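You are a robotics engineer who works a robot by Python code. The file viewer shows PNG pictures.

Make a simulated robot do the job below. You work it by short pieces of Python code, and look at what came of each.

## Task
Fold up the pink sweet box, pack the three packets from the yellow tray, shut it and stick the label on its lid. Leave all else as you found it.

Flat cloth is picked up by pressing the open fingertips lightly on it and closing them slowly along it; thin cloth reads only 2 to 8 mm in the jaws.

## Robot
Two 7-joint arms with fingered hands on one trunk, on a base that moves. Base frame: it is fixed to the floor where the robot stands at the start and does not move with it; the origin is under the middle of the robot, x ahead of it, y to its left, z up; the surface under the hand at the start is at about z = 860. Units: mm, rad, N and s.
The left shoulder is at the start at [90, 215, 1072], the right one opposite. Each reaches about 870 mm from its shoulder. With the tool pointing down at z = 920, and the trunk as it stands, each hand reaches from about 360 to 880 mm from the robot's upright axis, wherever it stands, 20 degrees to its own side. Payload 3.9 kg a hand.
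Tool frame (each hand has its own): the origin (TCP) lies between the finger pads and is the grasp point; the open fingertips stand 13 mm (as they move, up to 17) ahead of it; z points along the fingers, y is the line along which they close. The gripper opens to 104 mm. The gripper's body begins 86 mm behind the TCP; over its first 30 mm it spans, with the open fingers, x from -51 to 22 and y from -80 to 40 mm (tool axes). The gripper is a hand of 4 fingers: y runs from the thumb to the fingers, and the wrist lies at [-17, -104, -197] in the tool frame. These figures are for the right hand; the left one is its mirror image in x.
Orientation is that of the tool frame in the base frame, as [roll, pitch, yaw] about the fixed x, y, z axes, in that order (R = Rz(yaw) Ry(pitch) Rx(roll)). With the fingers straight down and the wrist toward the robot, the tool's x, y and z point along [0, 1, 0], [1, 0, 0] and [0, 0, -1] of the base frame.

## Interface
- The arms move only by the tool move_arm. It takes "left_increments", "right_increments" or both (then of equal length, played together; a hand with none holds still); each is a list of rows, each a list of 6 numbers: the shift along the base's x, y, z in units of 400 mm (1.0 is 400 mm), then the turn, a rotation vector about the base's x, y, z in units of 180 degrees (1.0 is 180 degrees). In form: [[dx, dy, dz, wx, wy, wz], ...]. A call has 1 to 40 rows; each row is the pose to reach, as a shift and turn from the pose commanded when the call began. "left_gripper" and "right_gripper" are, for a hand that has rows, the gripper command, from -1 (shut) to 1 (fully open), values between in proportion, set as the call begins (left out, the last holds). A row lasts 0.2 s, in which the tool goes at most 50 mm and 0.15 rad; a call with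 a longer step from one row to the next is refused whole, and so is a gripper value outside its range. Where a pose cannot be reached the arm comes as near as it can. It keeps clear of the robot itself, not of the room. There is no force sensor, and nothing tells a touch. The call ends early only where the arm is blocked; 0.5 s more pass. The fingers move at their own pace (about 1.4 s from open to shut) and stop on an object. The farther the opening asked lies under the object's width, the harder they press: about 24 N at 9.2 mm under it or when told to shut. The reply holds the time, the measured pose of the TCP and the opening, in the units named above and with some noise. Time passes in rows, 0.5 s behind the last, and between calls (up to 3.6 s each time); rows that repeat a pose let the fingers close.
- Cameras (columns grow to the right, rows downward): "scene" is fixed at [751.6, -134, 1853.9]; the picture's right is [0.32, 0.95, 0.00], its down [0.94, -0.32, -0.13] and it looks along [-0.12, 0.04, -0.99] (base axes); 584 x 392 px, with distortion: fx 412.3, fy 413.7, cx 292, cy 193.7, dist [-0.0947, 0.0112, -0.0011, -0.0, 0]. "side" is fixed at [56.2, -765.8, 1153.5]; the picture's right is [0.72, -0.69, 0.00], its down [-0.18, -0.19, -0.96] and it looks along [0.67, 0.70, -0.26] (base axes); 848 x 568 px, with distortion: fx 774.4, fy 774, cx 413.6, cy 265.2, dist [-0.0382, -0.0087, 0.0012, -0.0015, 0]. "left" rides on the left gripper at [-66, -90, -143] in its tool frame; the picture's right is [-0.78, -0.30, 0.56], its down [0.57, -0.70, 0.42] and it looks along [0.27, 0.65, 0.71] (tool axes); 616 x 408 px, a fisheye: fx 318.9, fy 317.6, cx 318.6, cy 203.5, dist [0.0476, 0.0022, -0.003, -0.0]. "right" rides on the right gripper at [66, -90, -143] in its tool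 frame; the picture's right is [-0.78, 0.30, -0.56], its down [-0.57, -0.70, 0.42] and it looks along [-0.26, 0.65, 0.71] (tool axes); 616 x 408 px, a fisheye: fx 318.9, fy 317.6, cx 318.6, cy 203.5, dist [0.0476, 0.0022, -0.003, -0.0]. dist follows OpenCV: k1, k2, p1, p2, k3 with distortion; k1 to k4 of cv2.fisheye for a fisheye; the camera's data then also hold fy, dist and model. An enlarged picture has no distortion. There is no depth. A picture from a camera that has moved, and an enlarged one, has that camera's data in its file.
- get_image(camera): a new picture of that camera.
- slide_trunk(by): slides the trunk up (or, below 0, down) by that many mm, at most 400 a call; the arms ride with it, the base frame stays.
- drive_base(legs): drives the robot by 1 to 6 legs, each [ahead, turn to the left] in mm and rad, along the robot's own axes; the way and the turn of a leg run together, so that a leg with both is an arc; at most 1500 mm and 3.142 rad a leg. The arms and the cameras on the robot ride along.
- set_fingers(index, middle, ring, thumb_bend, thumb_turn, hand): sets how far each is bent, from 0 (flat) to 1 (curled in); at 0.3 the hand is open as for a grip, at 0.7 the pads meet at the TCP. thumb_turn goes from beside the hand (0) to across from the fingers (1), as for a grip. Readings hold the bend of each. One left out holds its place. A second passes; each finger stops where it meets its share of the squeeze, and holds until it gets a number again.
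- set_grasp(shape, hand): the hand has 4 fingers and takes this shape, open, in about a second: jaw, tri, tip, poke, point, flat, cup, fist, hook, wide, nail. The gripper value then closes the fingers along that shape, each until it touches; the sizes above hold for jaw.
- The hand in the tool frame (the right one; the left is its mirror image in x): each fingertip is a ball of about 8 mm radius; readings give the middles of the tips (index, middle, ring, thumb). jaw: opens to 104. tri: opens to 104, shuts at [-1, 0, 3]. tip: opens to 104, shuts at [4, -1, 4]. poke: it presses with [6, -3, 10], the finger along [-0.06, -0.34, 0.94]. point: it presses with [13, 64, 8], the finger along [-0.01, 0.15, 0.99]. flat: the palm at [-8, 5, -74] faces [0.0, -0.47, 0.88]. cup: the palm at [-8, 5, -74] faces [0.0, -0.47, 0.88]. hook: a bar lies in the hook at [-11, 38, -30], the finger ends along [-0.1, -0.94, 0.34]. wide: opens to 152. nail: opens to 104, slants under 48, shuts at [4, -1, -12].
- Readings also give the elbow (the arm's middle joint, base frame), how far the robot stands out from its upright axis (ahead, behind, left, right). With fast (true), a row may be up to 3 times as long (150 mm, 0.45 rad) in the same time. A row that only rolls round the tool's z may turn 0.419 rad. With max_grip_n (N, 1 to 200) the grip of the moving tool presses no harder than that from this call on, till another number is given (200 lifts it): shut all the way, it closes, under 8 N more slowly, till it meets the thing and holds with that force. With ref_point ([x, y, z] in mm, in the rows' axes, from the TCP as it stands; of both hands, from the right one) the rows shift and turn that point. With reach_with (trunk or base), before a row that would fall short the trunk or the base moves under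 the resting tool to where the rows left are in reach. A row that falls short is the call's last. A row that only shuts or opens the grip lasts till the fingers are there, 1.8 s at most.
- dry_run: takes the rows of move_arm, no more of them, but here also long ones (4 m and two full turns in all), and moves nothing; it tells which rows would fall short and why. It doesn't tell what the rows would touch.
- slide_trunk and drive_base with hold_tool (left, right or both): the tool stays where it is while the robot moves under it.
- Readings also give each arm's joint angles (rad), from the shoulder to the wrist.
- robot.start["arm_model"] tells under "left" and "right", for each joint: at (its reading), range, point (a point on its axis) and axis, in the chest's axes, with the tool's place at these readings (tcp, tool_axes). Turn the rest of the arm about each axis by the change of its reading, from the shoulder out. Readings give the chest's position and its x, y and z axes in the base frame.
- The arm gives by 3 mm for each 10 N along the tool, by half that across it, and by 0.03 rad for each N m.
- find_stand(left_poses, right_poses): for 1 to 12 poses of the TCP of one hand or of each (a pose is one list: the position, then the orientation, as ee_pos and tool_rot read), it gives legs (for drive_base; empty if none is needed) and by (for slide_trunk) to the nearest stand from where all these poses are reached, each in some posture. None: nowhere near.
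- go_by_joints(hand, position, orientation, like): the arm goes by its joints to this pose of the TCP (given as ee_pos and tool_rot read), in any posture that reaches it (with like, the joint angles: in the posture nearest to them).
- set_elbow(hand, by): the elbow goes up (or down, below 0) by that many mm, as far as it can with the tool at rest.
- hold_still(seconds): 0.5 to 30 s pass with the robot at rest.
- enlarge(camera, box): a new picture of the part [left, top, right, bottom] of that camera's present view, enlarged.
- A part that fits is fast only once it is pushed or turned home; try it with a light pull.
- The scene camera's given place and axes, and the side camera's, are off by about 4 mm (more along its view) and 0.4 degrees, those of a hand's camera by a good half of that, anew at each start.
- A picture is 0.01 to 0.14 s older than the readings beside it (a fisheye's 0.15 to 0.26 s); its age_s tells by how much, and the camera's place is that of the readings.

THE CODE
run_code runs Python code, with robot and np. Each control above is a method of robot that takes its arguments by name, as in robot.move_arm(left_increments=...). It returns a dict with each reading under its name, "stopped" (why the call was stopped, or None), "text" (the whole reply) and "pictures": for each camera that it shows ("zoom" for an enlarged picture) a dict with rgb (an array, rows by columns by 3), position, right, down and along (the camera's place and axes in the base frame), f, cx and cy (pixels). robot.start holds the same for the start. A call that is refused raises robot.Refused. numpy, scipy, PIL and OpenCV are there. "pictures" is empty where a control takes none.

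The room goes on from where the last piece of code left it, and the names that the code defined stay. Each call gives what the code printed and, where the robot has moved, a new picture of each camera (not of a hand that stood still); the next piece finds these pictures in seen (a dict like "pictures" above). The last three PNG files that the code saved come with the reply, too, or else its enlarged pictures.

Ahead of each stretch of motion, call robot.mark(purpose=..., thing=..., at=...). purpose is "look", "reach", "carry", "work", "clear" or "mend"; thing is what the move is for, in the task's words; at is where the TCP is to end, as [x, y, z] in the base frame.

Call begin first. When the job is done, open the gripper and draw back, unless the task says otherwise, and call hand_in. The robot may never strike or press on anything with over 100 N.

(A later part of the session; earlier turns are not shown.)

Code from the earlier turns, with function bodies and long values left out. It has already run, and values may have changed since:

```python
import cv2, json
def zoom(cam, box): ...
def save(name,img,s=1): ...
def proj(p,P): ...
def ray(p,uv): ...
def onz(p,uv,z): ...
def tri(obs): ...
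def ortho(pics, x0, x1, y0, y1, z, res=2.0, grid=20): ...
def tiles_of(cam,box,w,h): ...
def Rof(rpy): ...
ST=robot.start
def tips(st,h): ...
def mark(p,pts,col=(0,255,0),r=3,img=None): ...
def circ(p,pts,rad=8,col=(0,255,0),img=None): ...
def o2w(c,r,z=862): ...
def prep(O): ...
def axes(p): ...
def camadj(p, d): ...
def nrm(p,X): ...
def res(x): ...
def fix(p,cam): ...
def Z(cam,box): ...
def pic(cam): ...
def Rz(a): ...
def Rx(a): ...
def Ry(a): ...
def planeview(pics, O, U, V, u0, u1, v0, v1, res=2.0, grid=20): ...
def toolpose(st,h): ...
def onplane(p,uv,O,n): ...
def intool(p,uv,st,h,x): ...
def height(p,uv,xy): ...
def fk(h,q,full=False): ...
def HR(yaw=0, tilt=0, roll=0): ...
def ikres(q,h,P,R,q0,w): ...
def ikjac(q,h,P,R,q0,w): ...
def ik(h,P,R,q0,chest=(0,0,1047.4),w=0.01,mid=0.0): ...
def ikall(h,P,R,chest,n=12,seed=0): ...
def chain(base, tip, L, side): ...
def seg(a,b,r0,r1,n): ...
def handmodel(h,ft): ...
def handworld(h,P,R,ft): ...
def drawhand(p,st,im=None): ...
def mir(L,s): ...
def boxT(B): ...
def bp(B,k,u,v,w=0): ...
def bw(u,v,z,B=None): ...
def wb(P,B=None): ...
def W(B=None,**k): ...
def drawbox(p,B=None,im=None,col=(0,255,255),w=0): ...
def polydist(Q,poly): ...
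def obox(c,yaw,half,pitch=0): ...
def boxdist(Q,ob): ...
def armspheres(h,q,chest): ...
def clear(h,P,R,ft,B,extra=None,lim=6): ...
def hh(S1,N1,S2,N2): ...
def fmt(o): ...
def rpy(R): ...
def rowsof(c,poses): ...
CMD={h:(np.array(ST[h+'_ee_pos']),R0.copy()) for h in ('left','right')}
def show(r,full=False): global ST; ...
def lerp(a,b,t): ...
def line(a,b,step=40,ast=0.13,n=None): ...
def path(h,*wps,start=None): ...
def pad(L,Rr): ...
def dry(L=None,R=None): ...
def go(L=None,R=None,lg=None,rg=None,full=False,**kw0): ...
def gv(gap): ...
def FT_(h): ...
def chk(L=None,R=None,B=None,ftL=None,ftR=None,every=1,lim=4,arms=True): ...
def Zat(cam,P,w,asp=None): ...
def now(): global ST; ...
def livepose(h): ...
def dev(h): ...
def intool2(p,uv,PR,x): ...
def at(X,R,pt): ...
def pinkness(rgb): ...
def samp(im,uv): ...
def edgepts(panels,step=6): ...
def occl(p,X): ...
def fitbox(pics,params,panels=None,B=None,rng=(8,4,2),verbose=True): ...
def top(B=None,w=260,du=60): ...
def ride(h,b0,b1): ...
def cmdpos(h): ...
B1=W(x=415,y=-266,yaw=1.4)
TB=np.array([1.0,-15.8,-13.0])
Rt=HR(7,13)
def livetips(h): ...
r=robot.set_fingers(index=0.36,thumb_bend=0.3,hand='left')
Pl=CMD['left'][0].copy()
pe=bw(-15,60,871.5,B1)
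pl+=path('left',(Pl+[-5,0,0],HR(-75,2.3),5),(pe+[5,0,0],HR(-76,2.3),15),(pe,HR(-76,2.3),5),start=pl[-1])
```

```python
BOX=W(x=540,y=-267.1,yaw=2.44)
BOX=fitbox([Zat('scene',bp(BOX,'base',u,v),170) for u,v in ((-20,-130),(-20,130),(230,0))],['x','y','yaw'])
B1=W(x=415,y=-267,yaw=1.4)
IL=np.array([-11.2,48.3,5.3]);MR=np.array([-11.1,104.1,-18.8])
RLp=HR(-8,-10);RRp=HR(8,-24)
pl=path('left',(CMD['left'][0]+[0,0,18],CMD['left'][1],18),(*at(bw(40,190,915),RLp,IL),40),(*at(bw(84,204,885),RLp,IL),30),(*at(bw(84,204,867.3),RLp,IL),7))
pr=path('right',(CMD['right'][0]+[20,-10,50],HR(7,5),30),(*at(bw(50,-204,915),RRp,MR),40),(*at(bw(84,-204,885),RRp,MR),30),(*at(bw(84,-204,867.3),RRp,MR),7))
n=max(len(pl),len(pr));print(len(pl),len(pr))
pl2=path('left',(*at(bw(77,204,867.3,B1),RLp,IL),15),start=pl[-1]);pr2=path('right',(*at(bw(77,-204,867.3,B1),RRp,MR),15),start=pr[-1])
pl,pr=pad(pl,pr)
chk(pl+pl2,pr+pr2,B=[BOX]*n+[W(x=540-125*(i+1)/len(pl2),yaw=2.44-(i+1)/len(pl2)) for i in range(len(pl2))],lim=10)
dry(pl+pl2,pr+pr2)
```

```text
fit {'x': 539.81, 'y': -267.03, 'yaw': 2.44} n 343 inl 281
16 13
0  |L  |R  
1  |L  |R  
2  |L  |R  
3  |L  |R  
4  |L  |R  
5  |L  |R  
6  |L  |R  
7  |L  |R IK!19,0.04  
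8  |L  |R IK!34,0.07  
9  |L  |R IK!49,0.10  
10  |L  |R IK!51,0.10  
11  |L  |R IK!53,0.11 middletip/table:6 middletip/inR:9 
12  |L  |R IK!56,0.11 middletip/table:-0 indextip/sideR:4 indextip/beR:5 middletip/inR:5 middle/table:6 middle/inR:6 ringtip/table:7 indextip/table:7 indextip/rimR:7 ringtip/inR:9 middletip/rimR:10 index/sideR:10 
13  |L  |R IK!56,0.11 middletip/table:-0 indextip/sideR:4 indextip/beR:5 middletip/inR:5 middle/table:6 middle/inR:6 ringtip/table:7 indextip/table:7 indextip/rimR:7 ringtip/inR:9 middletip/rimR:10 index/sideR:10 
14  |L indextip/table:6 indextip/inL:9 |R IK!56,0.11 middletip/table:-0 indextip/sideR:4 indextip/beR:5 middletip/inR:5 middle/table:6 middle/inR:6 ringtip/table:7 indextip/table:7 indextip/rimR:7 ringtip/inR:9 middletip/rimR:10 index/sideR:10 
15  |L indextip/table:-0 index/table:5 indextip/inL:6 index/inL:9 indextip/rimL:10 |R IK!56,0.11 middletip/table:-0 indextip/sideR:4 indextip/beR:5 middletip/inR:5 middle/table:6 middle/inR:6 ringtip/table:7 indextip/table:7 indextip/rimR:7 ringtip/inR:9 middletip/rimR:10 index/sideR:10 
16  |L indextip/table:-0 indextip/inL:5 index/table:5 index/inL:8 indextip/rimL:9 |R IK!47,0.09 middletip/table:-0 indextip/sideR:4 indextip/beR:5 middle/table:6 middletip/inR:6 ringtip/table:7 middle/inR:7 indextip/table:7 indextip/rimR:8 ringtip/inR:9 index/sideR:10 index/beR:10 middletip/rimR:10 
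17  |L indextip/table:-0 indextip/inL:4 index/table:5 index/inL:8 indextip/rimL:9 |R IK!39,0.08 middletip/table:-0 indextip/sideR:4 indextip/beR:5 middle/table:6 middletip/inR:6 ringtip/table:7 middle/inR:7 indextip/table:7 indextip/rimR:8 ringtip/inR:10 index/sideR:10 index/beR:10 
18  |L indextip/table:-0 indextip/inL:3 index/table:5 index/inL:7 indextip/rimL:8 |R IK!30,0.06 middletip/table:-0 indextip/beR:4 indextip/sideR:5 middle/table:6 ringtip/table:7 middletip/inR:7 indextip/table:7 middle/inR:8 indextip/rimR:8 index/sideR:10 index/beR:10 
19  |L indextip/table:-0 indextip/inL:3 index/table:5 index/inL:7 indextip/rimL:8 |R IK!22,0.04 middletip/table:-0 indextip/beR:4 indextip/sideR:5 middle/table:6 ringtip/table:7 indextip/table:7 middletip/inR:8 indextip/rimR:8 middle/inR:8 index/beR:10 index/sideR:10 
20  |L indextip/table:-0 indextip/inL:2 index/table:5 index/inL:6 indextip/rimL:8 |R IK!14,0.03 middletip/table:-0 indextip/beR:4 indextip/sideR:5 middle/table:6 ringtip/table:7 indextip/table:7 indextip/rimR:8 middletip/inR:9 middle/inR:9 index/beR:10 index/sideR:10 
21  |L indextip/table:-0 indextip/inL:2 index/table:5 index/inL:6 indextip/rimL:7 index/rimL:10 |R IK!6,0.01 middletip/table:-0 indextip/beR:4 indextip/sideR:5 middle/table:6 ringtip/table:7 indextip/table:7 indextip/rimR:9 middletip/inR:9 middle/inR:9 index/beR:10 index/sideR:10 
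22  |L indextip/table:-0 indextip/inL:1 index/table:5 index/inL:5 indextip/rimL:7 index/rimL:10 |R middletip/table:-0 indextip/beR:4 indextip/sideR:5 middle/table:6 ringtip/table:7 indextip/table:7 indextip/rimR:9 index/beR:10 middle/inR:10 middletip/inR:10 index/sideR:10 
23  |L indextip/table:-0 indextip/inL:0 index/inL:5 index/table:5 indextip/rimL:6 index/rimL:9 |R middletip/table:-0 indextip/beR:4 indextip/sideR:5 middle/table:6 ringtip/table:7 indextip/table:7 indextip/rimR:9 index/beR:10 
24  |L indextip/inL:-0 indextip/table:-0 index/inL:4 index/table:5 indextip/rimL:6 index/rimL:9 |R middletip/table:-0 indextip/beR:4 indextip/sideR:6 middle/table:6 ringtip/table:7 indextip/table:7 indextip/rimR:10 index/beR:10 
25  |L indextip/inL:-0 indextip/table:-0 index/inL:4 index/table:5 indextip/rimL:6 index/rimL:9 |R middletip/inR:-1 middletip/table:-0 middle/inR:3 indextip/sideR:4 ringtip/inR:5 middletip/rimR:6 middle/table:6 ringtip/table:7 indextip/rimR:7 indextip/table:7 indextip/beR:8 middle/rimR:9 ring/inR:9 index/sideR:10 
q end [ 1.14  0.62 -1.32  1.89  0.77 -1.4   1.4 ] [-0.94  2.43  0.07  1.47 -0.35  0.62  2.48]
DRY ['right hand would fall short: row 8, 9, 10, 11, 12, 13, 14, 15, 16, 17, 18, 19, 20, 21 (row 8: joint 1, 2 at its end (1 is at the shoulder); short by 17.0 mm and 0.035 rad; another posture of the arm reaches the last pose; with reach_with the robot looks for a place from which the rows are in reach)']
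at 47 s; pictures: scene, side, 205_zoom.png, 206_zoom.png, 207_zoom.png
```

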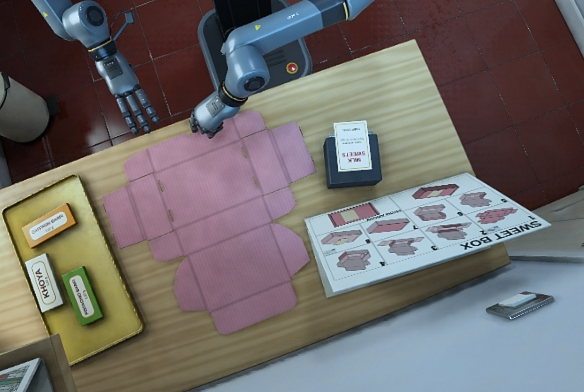

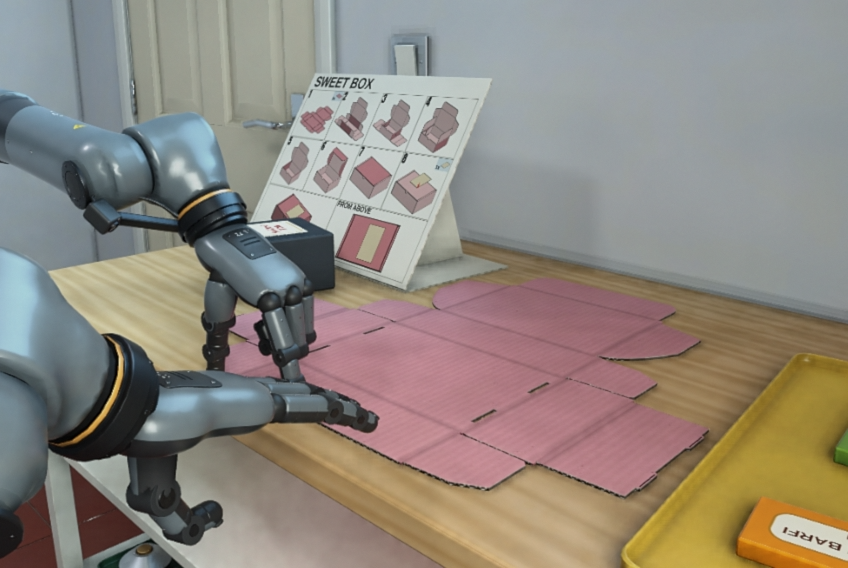

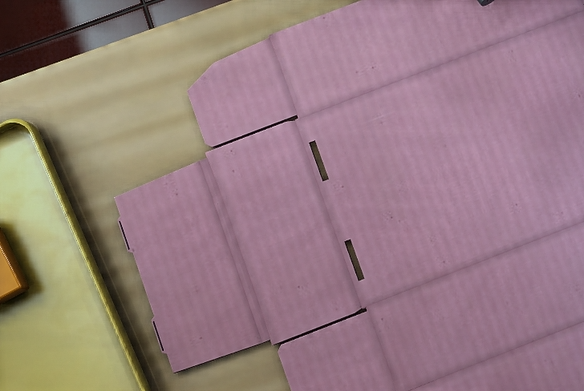

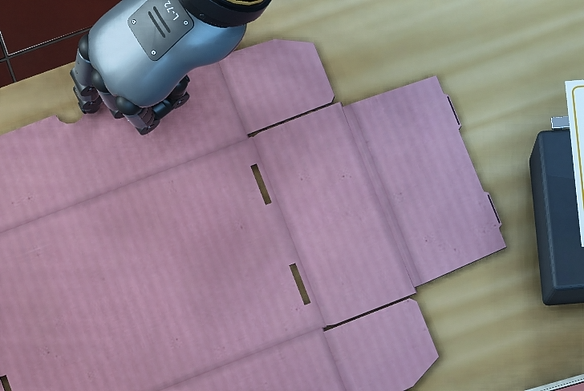

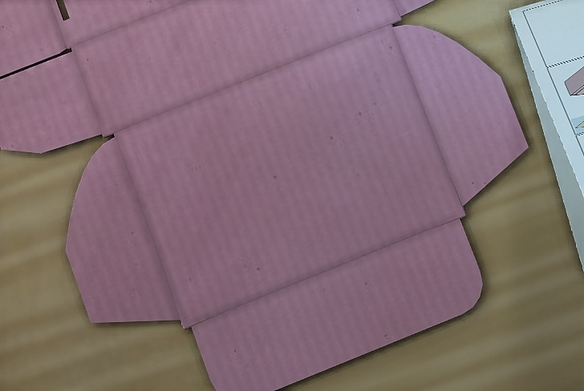

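```python
ch=ST['chest position']
PRh=at(bw(70,-204,925),RRp,MR)
qR,e,a,PP=ik('right',*PRh,[1.2,1.1,-1.3,1.2,1.3,-.9,.4],ch);print(qR,e,a,PP[3])
mid=(CMD['right'][0]+[15,-10,75],HR(7,8))
qm,e,a,PP=ik('right',*mid,ST['right_joint angles'],ch,0.03);print(qm,e)
for t in np.linspace(0,1,11):
    q=qm+(qR-qm)*t;p,r=fk('right',q);p=p+ch
    o,S,N=clear('right',p,r,FT_('right'),BOX,armspheres('right',q,ch),60);print(round(t,1),p.round(),fmt(o)[:100])
q=qR
seq=path('right',(*at(bw(84,-204,867.3),RRp,MR),30),(*at(bw(77,-204,867.3,B1),RRp,MR),40),(*at(bw(-160,-92,890,B1),Rt,TB),40),(*at(bw(-160,-92,848,B1),Rt,TB),40),(*at(bw(-131,-92,848,B1),Rt,TB),40),(*at(bw(-65,-92,1000,B1),Rt,TB),40),start=PRh)
for P,R in seq:
    q,e,a,PP=ik('right',P,R,q,ch,0.03);print(P.round(),round(e,1),q.round(2),PP[3].round())
```

```text
[ 1.16   1.389 -1.22   1.341  1.674 -1.223  0.061] 0.0018790240852641854 8.476921973945922e-06 [ 152.007 -466.916 1209.195]
[ 1.351  2.448 -1.96   2.336 -1.43   0.247  2.982] 0.18258209395792893
0.0 [ 291. -371.  938.] 
0.1 [ 357. -387.  981.] 
0.2 [ 422. -416. 1027.] 
0.3 [ 479. -456. 1069.] 
0.4 [ 521. -502. 1099.] 
0.5 [ 548. -548. 1111.] 
0.6 [ 559. -582. 1100.] 
0.7 [ 558. -596. 1068.] 
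0.8 [ 549. -582. 1025.] 
0.9 [ 533. -539.  981.] 
1.0 [ 515. -471.  950.] middletip/inR:54 middletip/rimR:56 ringtip/tray:56 middletip/sideR:57 middletip/table:57 middletip/b
[ 522. -471.  921.] 0.0 [ 1.13  1.34 -1.24  1.29  1.66 -1.18  0.05] [ 161. -462. 1197.]
[ 529. -471.  892.] 0.0 [ 1.11  1.28 -1.25  1.22  1.65 -1.13  0.03] [ 172. -455. 1183.]
[ 495. -471.  892.] 0.0 [ 1.06  1.41 -1.25  1.42  1.65 -1.09  0.09] [ 139. -475. 1196.]
[ 461. -471.  892.] 0.0 [ 1.02  1.54 -1.26  1.59  1.65 -1.04  0.14] [ 109. -488. 1211.]
[ 428. -472.  892.] 0.0 [ 0.98  1.65 -1.27  1.73  1.66 -0.99  0.17] [  80. -496. 1227.]
[ 394. -472.  892.] 0.0 [ 0.95  1.77 -1.28  1.86  1.66 -0.94  0.19] [  52. -500. 1243.]
[ 370. -450.  890.] 0.0 [ 0.89  1.92 -1.32  2.09  1.55 -0.71  0.32] [  15. -498. 1267.]
[ 346. -428.  888.] 0.0 [ 0.84  2.06 -1.4   2.27  1.3  -0.47  0.53] [ -17. -491. 1289.]
[ 323. -406.  886.] 0.1 [ 0.98  2.17 -1.74  2.39  0.71 -0.28  0.96] [ -49. -484. 1296.]
[ 299. -384.  883.] 0.1 [ 1.49  2.32 -2.39  2.43  0.17 -0.25  1.2 ] [-104. -478. 1262.]
[ 276. -362.  881.] 0.4 [ 1.56  2.44 -2.55  2.35 -0.84 -0.11  2.05] [-138. -464. 1249.]
[ 276. -362.  860.] 0.1 [ 1.56  2.35 -2.55  2.27 -1.19 -0.14  2.47] [-114. -476. 1252.]
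[ 276. -362.  839.] 0.0 [ 1.51  2.22 -2.55  2.22 -1.3  -0.24  2.64] [ -81. -487. 1259.]
[ 305. -361.  839.] 0.0 [ 1.52  2.11 -2.52  2.18 -1.15 -0.28  2.58] [ -48. -495. 1259.]
[ 318. -361.  869.] 0.0 [ 1.44  2.17 -2.37  2.24 -0.95 -0.22  2.39] [ -63. -491. 1266.]
[ 331. -360.  900.] 0.1 [ 1.27  2.2  -2.14  2.31 -0.71 -0.19  2.22] [ -68. -486. 1279.]
[ 344. -360.  930.] 0.1 [ 1.08  2.23 -1.87  2.36 -0.48 -0.17  2.08] [ -68. -479. 1297.]
[ 357. -360.  960.] 0.1 [ 0.88  2.27 -1.58  2.39 -0.28 -0.15  2.  ] [ -66. -470. 1317.]
[ 371. -359.  991.] 0.0 [ 0.69  2.32 -1.31  2.39 -0.14 -0.1   1.98] [ -61. -458. 1340.]
at 47 s; pictures: none, as the robot has not moved
```

```python
pl=path('left',(CMD['left'][0]+[0,0,18],CMD['left'][1],18),(*at(bw(40,190,915),RLp,IL),40),(*at(bw(84,204,895),RLp,IL),30))
pr=path('right',(CMD['right'][0]+[10,-15,60],HR(15,10),20))
if dry(pl,pr):
    robot.mark(purpose='mend',thing='rear edges of the side panels of the pink sweet box',at=pl[-1][0].round().tolist())
    go(pl,pr)
    PRh=at(bw(84,-204,915),RRp,MR);qR,e,a,PP=ik('right',*PRh,[1.2,1.1,-1.3,1.2,1.3,-.9,.4],ST['chest position'])
    robot.mark(purpose='reach',thing='rear edge of the right side panel',at=PRh[0].round().tolist())
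    r=robot.go_by_joints(hand='right',position=PRh[0].tolist(),orientation=rpy(PRh[1]),like=qR.tolist());CMD['right']=PRh;show(r,True)
    print(wb(tips(ST,'left')[0]),wb(tips(ST,'right')[1]))
```

```text
DRY ['every row is in reach']
t 50.1 stopped None chest [-85.0, -0.8, 1177.3]
  left [570.8 -41.4 909. ] dev [0.4 0.6 0.4] [-0.1 -0.2 -0. ] gap 97.2 q [ 1.28  0.47 -1.26  1.38  0.95 -1.25  1.09]
  right [ 286.  -375.6  921.8] dev [ 0.4  0.  -1.1] [0.1 0.1 0.1] gap 97.7 q [ 1.54  2.48 -2.28  2.28 -1.02  0.24  2.29]
  TXT ["left joints allow a turn about the tool's z of: [1.396, -1.047]", "right joints allow a turn about the tool's z of: [0.175, -4.887]"]
t 54.0 stopped None chest [-85.7, 0.7, 1176.3]
  left [570.3 -41.4 908.8] dev [-0.1  0.6  0.2] [-0.2 -0.3 -0. ] gap 97.2 q [ 1.28  0.47 -1.26  1.39  0.95 -1.25  1.09]
     fingers [0.36, 0.93, 0.95, 0.19, 0.98] [[-11.2, 51.3, 4.0], [10.5, -2.7, -46.2], [29.4, -6.9, -54.2], [1.1, -60.8, 0.6]] [279.7, 258.8, 1128.3]
  right [ 528.6 -471.3  940.6] dev [-0.5 -0.7  0.4] [-0.1  0.  -0.2] gap 97.7 q [ 1.15  1.32 -1.2   1.26  1.65 -1.23  0.04]
     fingers [0.0, 0.0, 0.0, 0.5, 1.0] [[17.4, 95.4, -23.3], [-11.1, 104.1, -18.8], [-38.7, 96.9, -23.1], [1.0, -15.8, -13.0]] [168.2, -456.8, 1195.6]
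[ 87.122 204.016 896.282] [  83.412 -205.09   915.371]
at 54 s; pictures: scene, right, left, side
```

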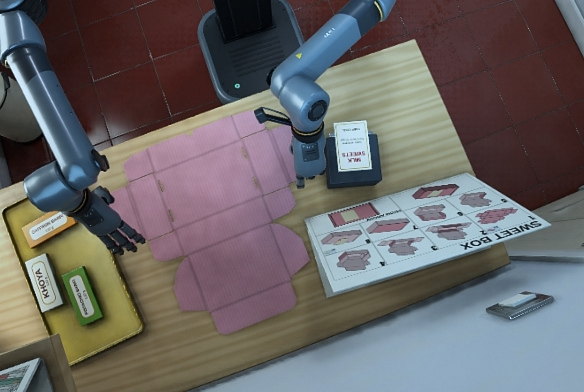

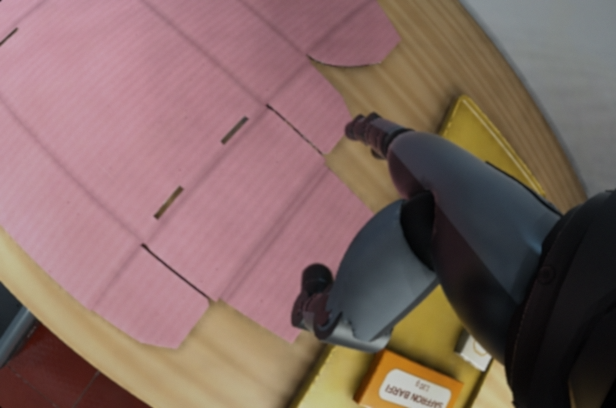

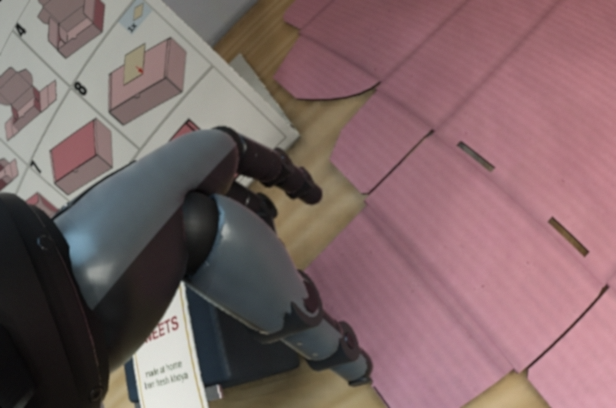

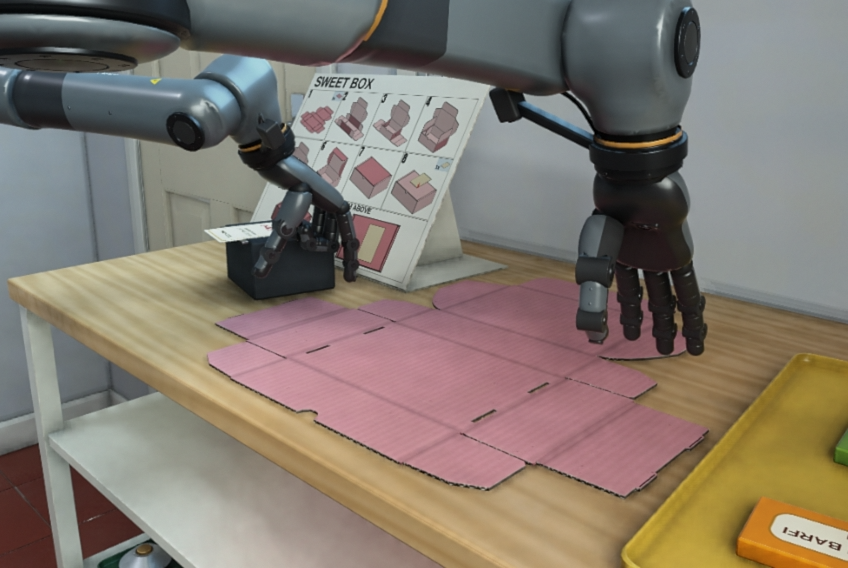

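```python
IL=FT_('left')[0]
pl=path('left',(*at(bw(84,204,873),RLp,IL),8),(*at(bw(83,204,867.2),RLp,IL),3))
pr=path('right',(*at(bw(84,-204,873),RRp,MR),15),(*at(bw(83,-204,867.2),RRp,MR),3))
pl,pr=pad(pl,pr)
for t in np.r_[0,0.03,np.linspace(0.1,0.9,9),0.97,1]:
    Bt=W(x=BOX['x']+(B1['x']-BOX['x'])*t,yaw=BOX['yaw']+(B1['yaw']-BOX['yaw'])*t)
    pl.append(at(bw(77,204,867.2,Bt),RLp,IL));pr.append(at(bw(77,-204,867.2,Bt),RRp,MR))
if dry(pl,pr):
    robot.mark(purpose='work',thing='pink sweet box, pulled to the table edge',at=pr[-1][0].round().tolist())
    go(pl,pr,full=True)
    Bf=fitbox([Zat('scene',bp(B1,'base',u,v),170) for u,v in ((-20,-130),(-20,130),(230,0))],['x','y','yaw'],B=B1,rng=(14,8,4,2))
    save('a.png',drawbox(top(Bf,w=330,du=100),Bf,w=1.5),2)
```

```text
DRY ['every row is in reach']
t 58.1 stopped None chest [-86.4, -0.3, 1176.7]
  left [438.6 -43.3 879.5] dev [-0.6 -0.1 -0.5] [-0.2 -0.5  0.1] gap 110.0 q [ 1.13  0.64 -1.32  1.92  0.76 -1.4   1.41]
     fingers [0.26, 0.93, 0.95, 0.21, 0.98] [[-13.2, 63.7, 0.7], [10.5, -2.7, -46.2], [29.4, -6.9, -54.2], [1.1, -60.8, 0.6]] [262.4, 318.0, 1099.2]
  right [ 393.2 -472.9  893.3] dev [-0.5 -0.5  0.9] [-0.1 -0.3 -0.3] gap 97.7 q [ 0.86  1.77 -1.19  1.87  1.65 -0.94  0.2 ]
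     fingers [0.0, 0.0, 0.0, 0.5, 1.0] [[17.4, 95.4, -23.3], [-11.4, 108.4, -22.7], [-38.7, 96.9, -23.1], [1.0, -15.8, -13.0]] [51.4, -503.7, 1241.5]
  TXT ["left joints allow a turn about the tool's z of: [2.793, -2.269]", "right joints allow a turn about the tool's z of: [3.142, -1.745]"]
fit {'x': 410.18, 'y': -270.37, 'yaw': 2.37} n 63 inl 31
at 58 s; pictures: scene, right, left, side, a.png
```

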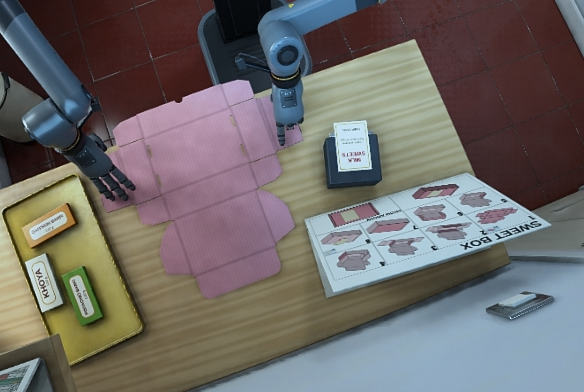

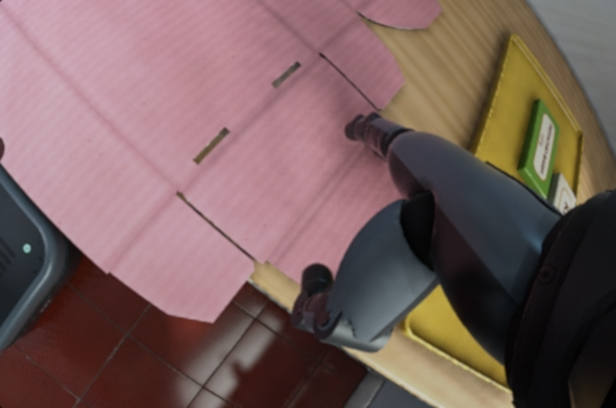

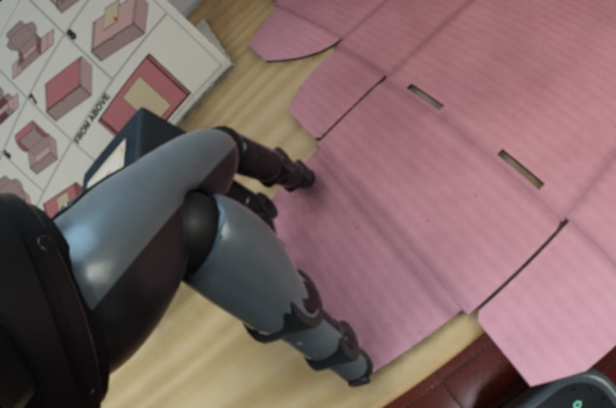

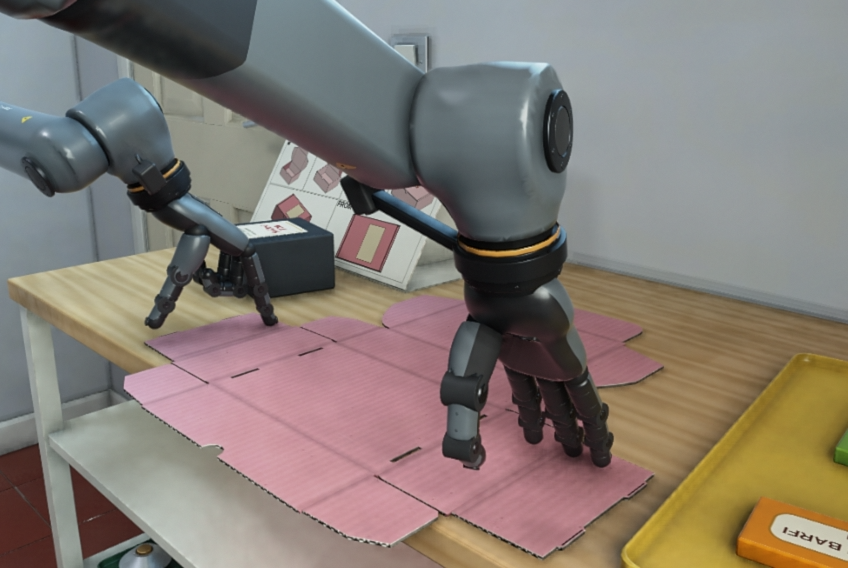

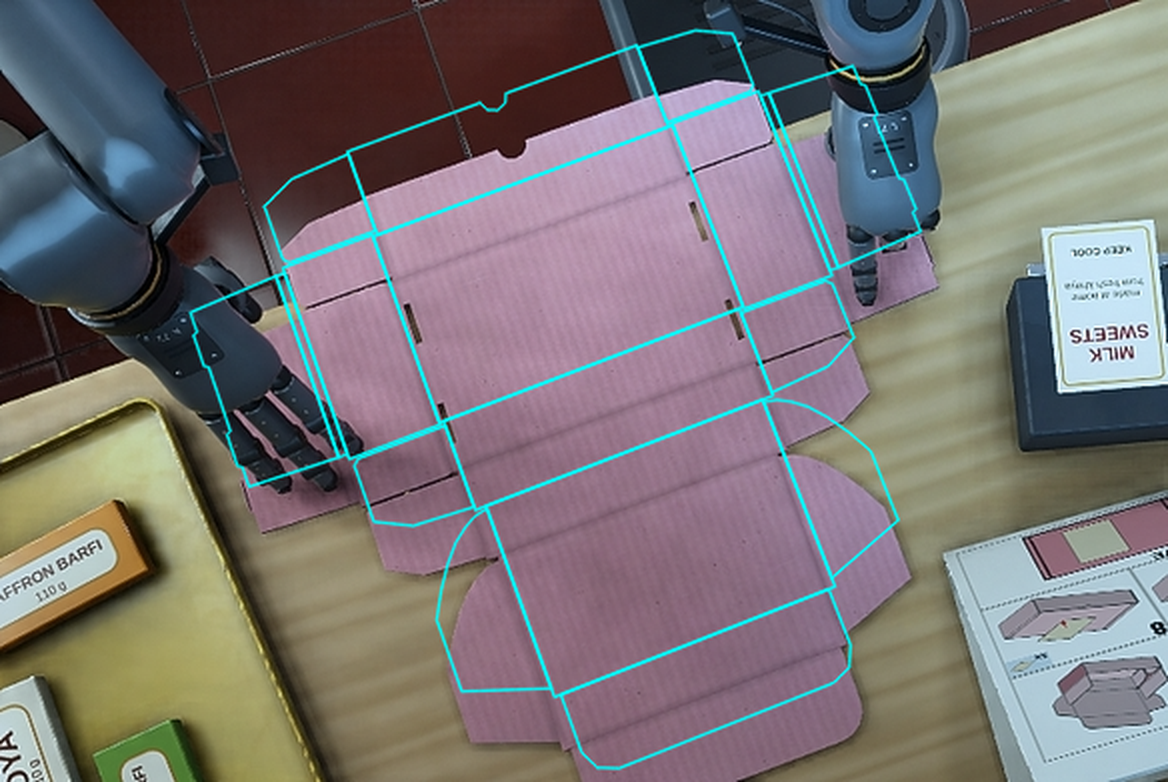

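```python
Bg=W(x=455,y=-268,yaw=2)
BOX=fitbox([Zat('scene',bp(Bg,'base',u,v),170) for u,v in ((-20,-130),(-20,130),(230,0))],['x','y','yaw'],B=Bg,rng=(14,8,4,2))
za=Zat('side',bp(BOX,'base',-90,-60),420)
Bq=fitbox([za],['front','feR'],panels=['front','feR','feL'])
save('a.png',drawbox(top(w=330,du=100),w=1.5),2);save('b.png',drawbox(za,w=1.5),1.5)
print(livetips('left').round(1),livetips('right').round(1),dev('left'),dev('right'))
```

```text
fit {'x': 450.11, 'y': -270.02, 'yaw': 1.38} n 317 inl 244
fit {'front': -1.01, 'feR': 0.48} n 81 inl 75
[[-13.1  64.4   0.9]
 [ 11.   -2.8 -46.2]
 [ 29.8  -6.7 -53.6]
 [  1.  -59.6   1.4]] [[ 17.1  95.  -24.4]
 [-10.9 109.  -22.9]
 [-38.6  96.5 -24. ]
 [  0.7 -16.4 -13.1]] (array([0. , 0.4, 1.2]), array([-0.21, -0.61,  0.1 ])) (array([-2.7, -1.5,  1.1]), array([-0.11, -0.4 , -0.25]))
at 58 s; pictures: scene, side, a.png, b.png
```

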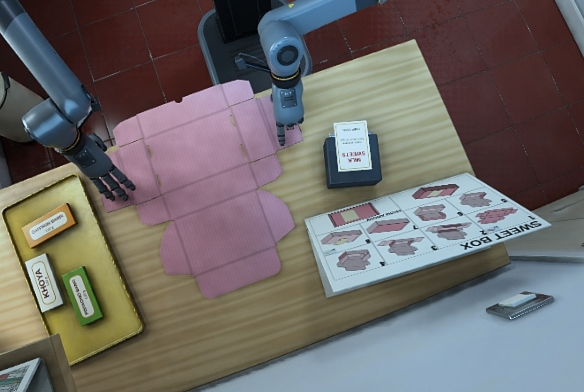

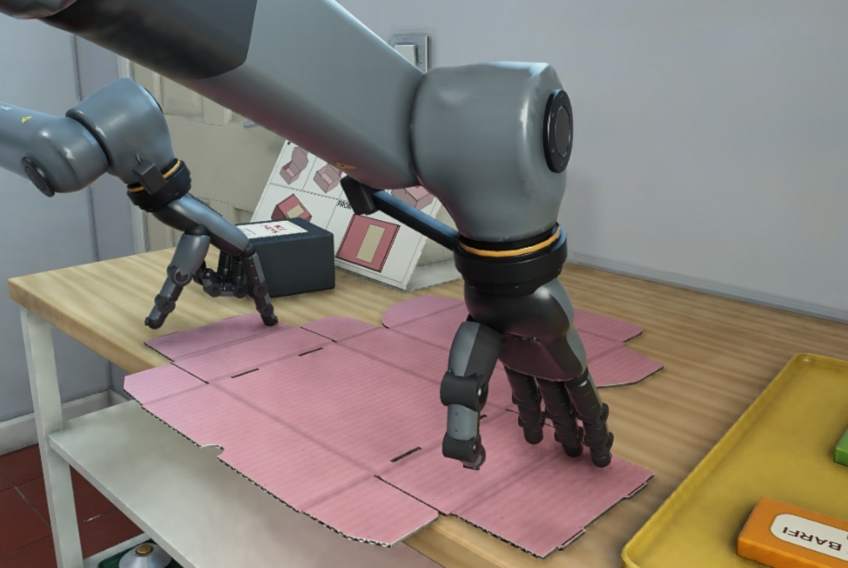

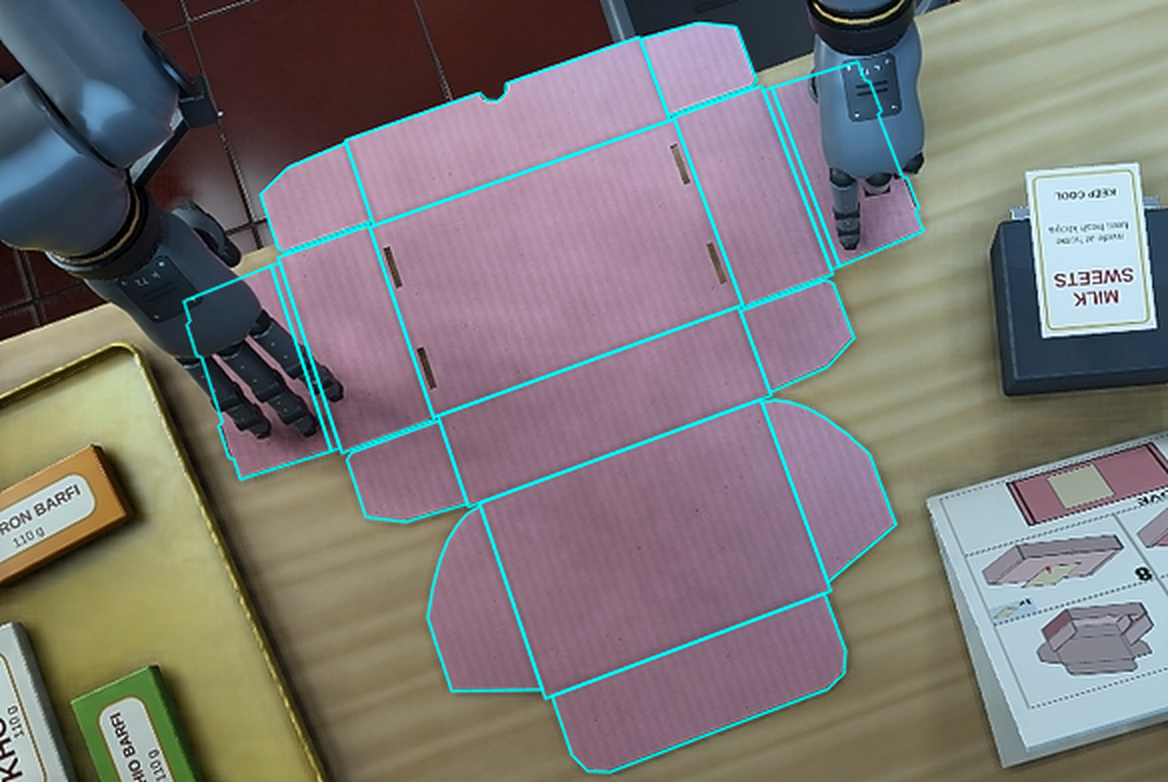

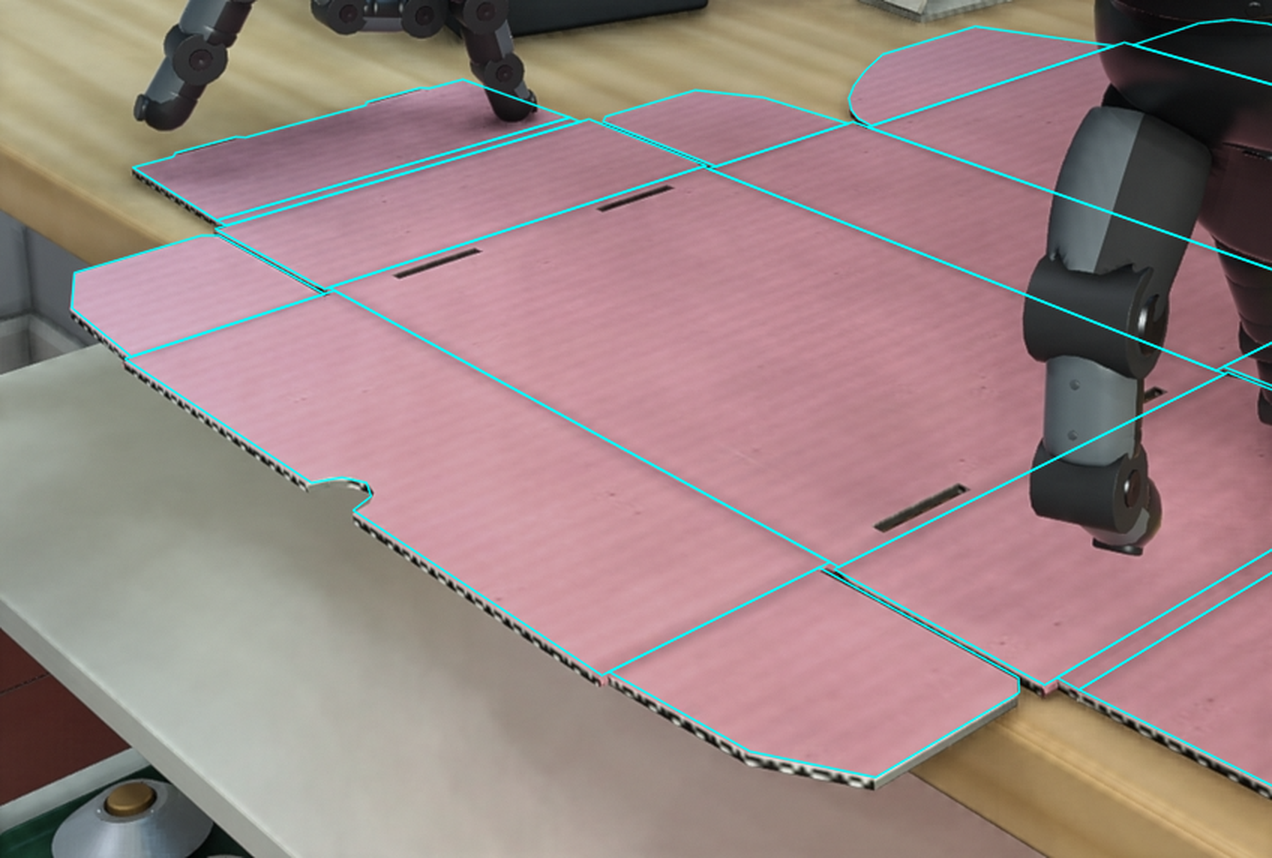

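```python
def tipped(th,B=None):
    B=B or BOX;Bt=W(B,pitch=th,back=B['back']+th);d=bp(B,'base',74,0)-bp(Bt,'base',74,0)
    Bt['x']+=d[0];Bt['y']+=d[1];Bt['z']+=d[2];return Bt
print(bp(tipped(30),'front',-142,0),bp(tipped(30),'lid',280,0))
FLAT=np.array([[17.4,95.4,-23.3],[-11.1,104.1,-18.8],[-38.7,96.9,-23.1],[1.0,-15.8,-13.0]])
HOLD=np.array([[-11.2,51.3,4.0],[10.5,-2.7,-46.2],[29.4,-6.9,-54.2],[1.1,-60.8,0.6]])
RLb=HR(-66,1.5);THL=HOLD[3]
def thumbat(X,R): return at(X,R,TB)
pl=path('left',(CMD['left'][0]+[5,-5,22],CMD['left'][1],22),(*at(bw(89,100,895),RLb,THL),35),(*at(bw(89,100,875),RLb,THL),10),(*at(bw(89,100,869),RLb,THL),3))
for yw in (7,25,40):
    Rt=HR(yw,13)
    pr=path('right',(CMD['right'][0]+[0,0,22],CMD['right'][1],22),(*thumbat(bw(-160,-92,885),Rt),35),(*thumbat(bw(-160,-92,848),Rt),15),(*thumbat(bw(-131,-92,848),Rt),12))
    ths=np.arange(0,51,5);Bs=[tipped(t) for t in ths]
    arc=[thumbat(bp(b,'front',-131,-92,-9.9),Rt) for b in Bs]
    print(yw,len(pl),len(pr));dry(pl,pr+arc)
Rt=HR(25,13)
pr=path('right',(CMD['right'][0]+[0,0,22],CMD['right'][1],22),(*thumbat(bw(-160,-92,885),Rt),35),(*thumbat(bw(-160,-92,848),Rt),15),(*thumbat(bw(-131,-92,848),Rt),12))
arc=[thumbat(bp(b,'front',-131,-92,-9.9),Rt) for b in Bs]
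pl,pr=pad(pl,pr);chk(pl,pr+arc,B=[BOX]*len(pr)+Bs,ftL=HOLD,ftR=FLAT,lim=10,every=2)
```

```text
[ 337.079 -272.745  969.5  ] [ 730.026 -263.263  861.5  ]
7 14 12
DRY ['every row is in reach']
25 14 13
DRY ['every row is in reach']
40 14 14
DRY ['every row is in reach']
0  |L indextip/inL:8 |R  
2  |L  |R  
4  |L  |R  
6  |L  |R  
8  |L  |R IK!9,0.03 thumbtip/front:8 
10  |L  |R thumbtip/front:6 thumb/front:8 
12  |L thumbtip/back:1 indextip/back:1 thumbtip/table:4 indextip/table:4 index/back:6 thumb/back:7 thumbtip/beL:7 thumbtip/base:8 index/table:9 thumb/table:10 |R thumb/front:-2 thumbtip/front:4 thumb/feR:4 
14  |L thumbtip/back:-2 indextip/back:-2 thumbtip/table:1 indextip/table:1 index/back:3 thumb/back:4 thumbtip/beL:5 index/table:6 thumb/table:7 thumbtip/base:7 thumb/beL:10 |R thumb/front:-5 thumbtip/front:-0 thumb/feR:3 
16  |L thumbtip/back:-2 indextip/back:-2 thumbtip/table:1 indextip/table:1 index/back:3 thumb/back:4 thumbtip/beL:5 index/table:6 thumb/table:7 thumbtip/base:7 thumb/beL:10 |R thumb/front:-2 thumbtip/front:0 thumb/feR:5 
18  |L thumbtip/back:-2 indextip/back:-2 thumbtip/table:1 indextip/table:1 index/back:3 thumb/back:4 thumbtip/beL:5 index/table:6 thumb/table:7 thumbtip/base:7 thumb/beL:10 |R thumb/front:-0 thumbtip/front:-0 thumb/feR:7 
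20  |L thumbtip/back:-2 indextip/back:-2 thumbtip/table:1 indextip/table:1 index/back:3 thumb/back:4 thumbtip/beL:5 index/table:6 thumb/table:7 thumbtip/base:7 thumb/beL:10 |R thumbtip/front:0 thumb/front:1 thumb/feR:9 
22  |L thumbtip/back:-2 indextip/back:-2 thumbtip/table:1 indextip/table:1 index/back:3 thumb/back:4 thumbtip/beL:5 index/table:6 thumb/table:7 thumbtip/base:7 thumb/beL:10 |R thumbtip/front:-0 thumb/front:2 
24  |L thumbtip/back:-2 indextip/back:-2 thumbtip/table:1 indextip/table:1 index/back:3 thumb/back:4 thumbtip/beL:5 index/table:6 thumb/table:7 thumbtip/base:7 thumb/beL:10 |R thumbtip/front:0 thumb/front:3 
q end [ 1.39 -0.08 -1.16  0.63  1.44 -0.81 -0.29] [ 0.19  2.33 -0.45  2.21  2.82 -0.19 -0.77]
at 58 s; pictures: scene, side
```

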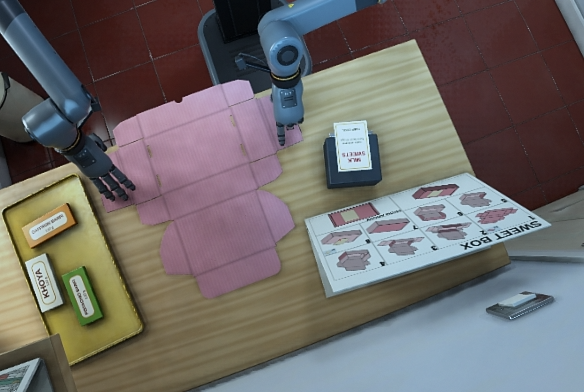

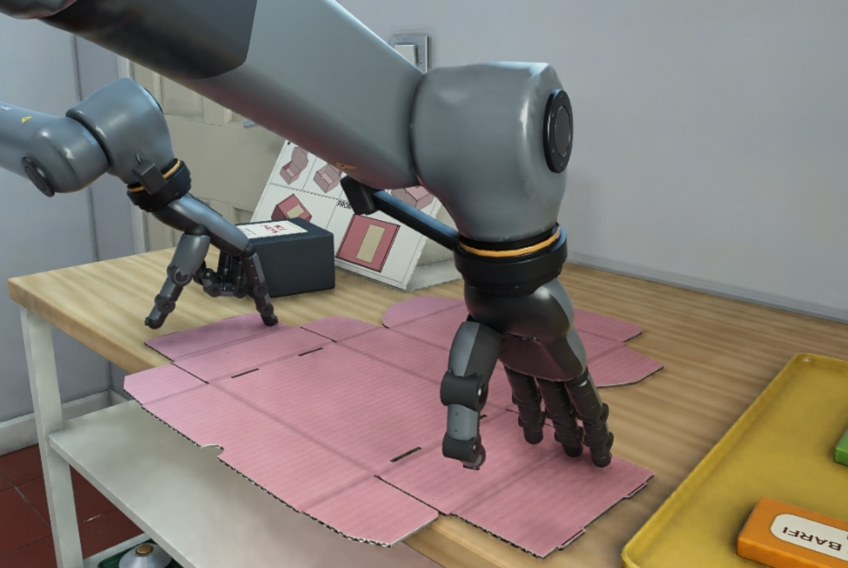

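```python
Rt=HR(25,13)
pl=path('left',(CMD['left'][0]+[5,-5,22],CMD['left'][1],22),(*at(bw(89,100,895),RLb,THL),35),(*at(bw(89,100,875),RLb,THL),10),(*at(bw(89,100,869),RLb,THL),3))
pr=path('right',(CMD['right'][0]+[0,0,22],CMD['right'][1],22),(*thumbat(bw(-160,-92,888),Rt),35),(*thumbat(bw(-160,-92,847),Rt),15),(*thumbat(bw(-133,-92,847),Rt),12))
robot.mark(purpose='reach',thing='back wall and front edge of the pink sweet box',at=pr[-1][0].round().tolist())
go(pl,pr,full=True)
za=Zat('side',bp(BOX,'base',-130,-80),260);save('a.png',za['rgb'],1.2)
```

```text
t 62.7 stopped None chest [-86.7, -0.4, 1178.5]
  left [ 559.9 -222.9  871.6] dev [-0.5  1.   0.4] [-0.1  0.1 -0.1] gap 111.3 q [ 1.44 -0.04 -1.3   0.66  1.59 -0.76 -0.28]
     fingers [0.25, 0.93, 0.95, 0.18, 0.99] [[-13.3, 65.0, 0.0], [10.5, -2.7, -46.2], [29.4, -6.9, -54.2], [1.5, -60.8, 1.5]] [264.5, 108.4, 1132.3]
  right [ 336.2 -359.1  838.1] dev [-0.2 -0.7  0.2] [-0.1 -0.  -0.1] gap 97.6 q [-0.65  1.01  0.18  2.29  1.1  -0.63 -0.19]
     fingers [0.0, 0.0, 0.0, 0.5, 1.0] [[17.4, 95.4, -23.3], [-11.3, 106.3, -18.6], [-38.7, 96.9, -23.1], [1.0, -15.8, -13.0]] [-138.0, -461.0, 1055.5]
  TXT ["left joints allow a turn about the tool's z of: [0.0, 0.0]", "right joints allow a turn about the tool's z of: [2.443, -3.491]"]
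at 63 s; pictures: scene, right, left, side, a.png
```

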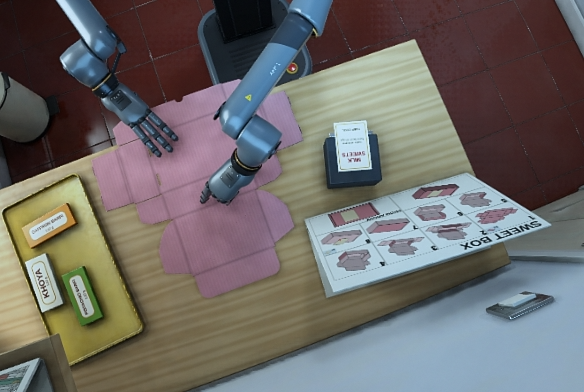

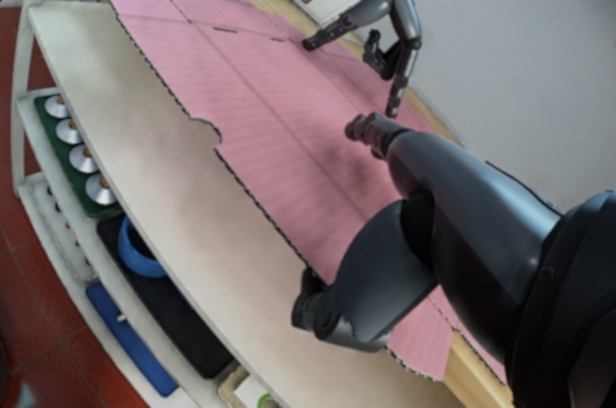

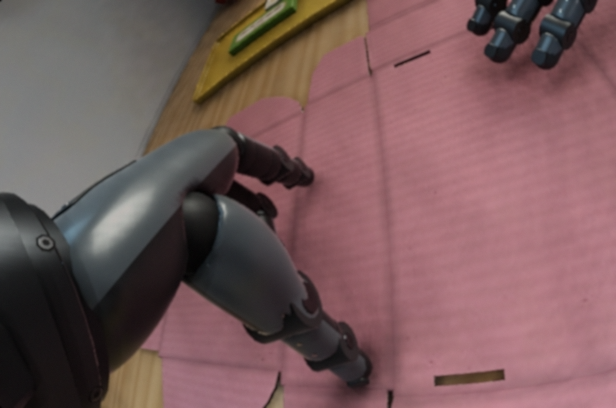

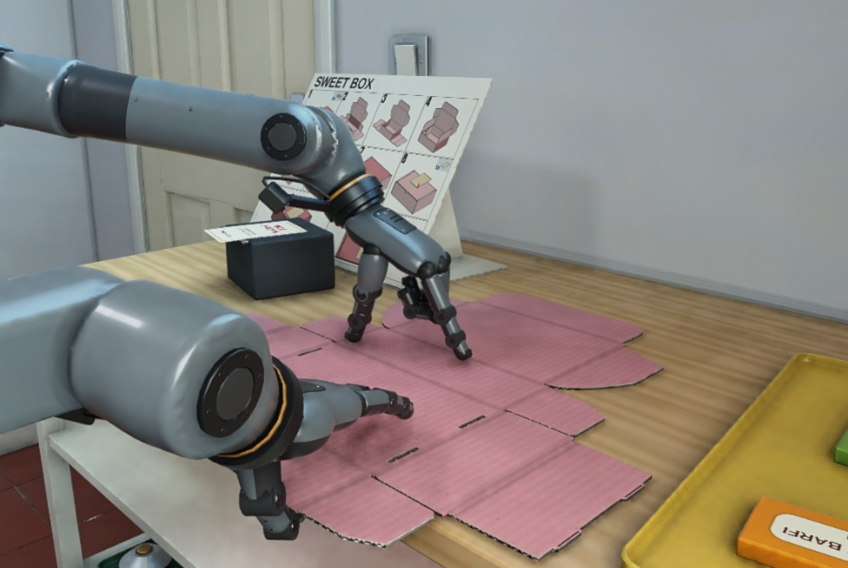

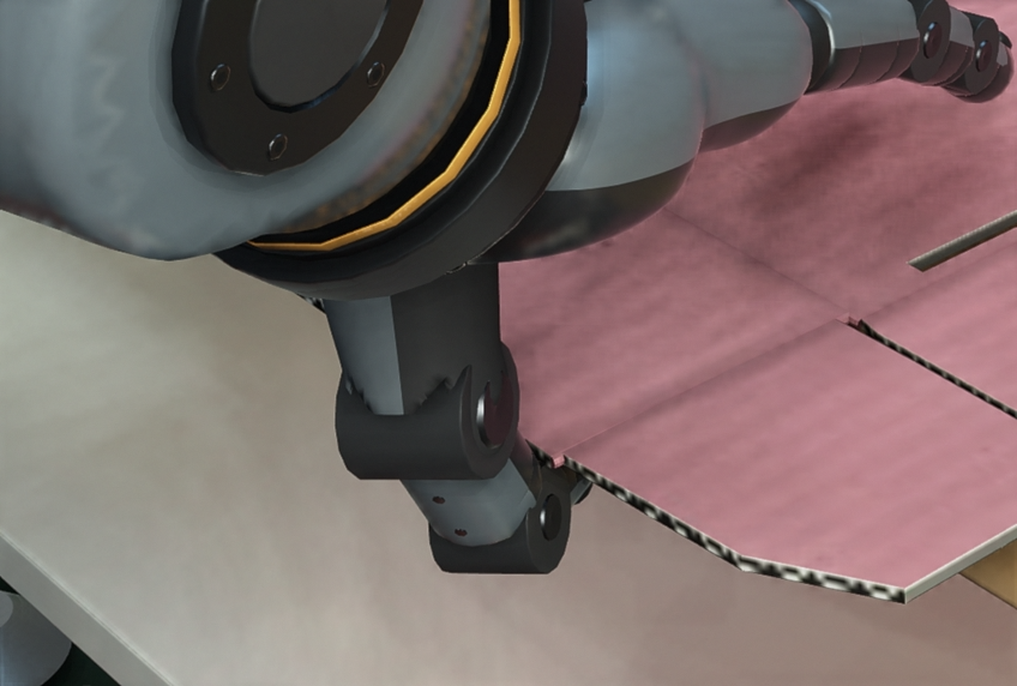

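```python
r=robot.set_fingers(index=0.36,hand='left');show(r,True)
ths=np.r_[0,np.arange(3,46,6)];Bs=[tipped(t) for t in ths]
arc=[thumbat(bp(b,'front',-132,-92,-9.9),Rt) for b in Bs]
pl=[at(bw(89,100,868.5),RLb,THL)]
if dry(pl,arc):
    robot.mark(purpose='work',thing='back crease of the pink sweet box',at=arc[-1][0].round().tolist())
    go(pl,arc,full=True)
    za=Zat('side',bp(BOX,'base',20,-100,40),560);save('a.png',drawbox(za,Bs[-1]),1.4)
```

```text
t 64.0 stopped None chest [-86.6, -0.4, 1178.3]
  left [ 559.9 -222.9  871.8] dev [-0.5  1.   0.6] [-0.   0.2 -0.2] gap 100.0 q [ 1.44 -0.04 -1.3   0.66  1.59 -0.76 -0.28]
     fingers [0.34, 0.93, 0.95, 0.32, 0.99] [[-11.8, 53.9, 3.7], [10.5, -2.7, -46.2], [29.4, -6.9, -54.2], [1.2, -60.2, 0.9]] [264.5, 108.4, 1132.3]
  right [ 336.3 -358.9  838.2] dev [-0.1 -0.5  0.3] [-0.1  0.1 -0. ] gap 97.6 q [-0.65  1.01  0.18  2.29  1.1  -0.63 -0.19]
     fingers [0.0, 0.0, 0.0, 0.5, 1.0] [[17.4, 95.4, -23.3], [-11.3, 106.3, -18.6], [-38.7, 96.9, -23.1], [1.0, -15.8, -13.0]] [-138.0, -461.0, 1055.5]
DRY ['every row is in reach']
t 66.3 stopped None chest [-87.0, -0.3, 1178.3]
  left [ 559.2 -222.9  875.1] dev [-1.2  1.   4.4] [-0.1  0.3 -0.2] gap 101.1 q [ 1.44 -0.04 -1.3   0.65  1.59 -0.76 -0.28]
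     fingers [0.35, 0.93, 0.95, 0.3, 0.99] [[-12.7, 54.8, 2.5], [10.5, -2.7, -46.2], [29.4, -6.9, -54.2], [1.0, -60.6, 1.1]] [266.6, 107.5, 1135.2]
  right [ 391.  -354.9  990.9] dev [ 0.3  2.2 -0.2] [-0.1  0.1 -0. ] gap 98.2 q [-0.47  1.23  0.46  2.33  1.34 -0.89  0.02]
     fingers [0.0, 0.0, 0.0, 0.5, 1.0] [[17.4, 95.4, -23.3], [-11.3, 106.3, -18.6], [-38.7, 96.9, -23.1], [1.0, -15.8, -13.0]] [-74.6, -498.9, 1102.1]
  TXT ["left joints allow a turn about the tool's z of: [0.0, 0.0]", "right joints allow a turn about the tool's z of: [2.443, -3.316]"]
at 66 s; pictures: scene, right, left, side, a.png
```

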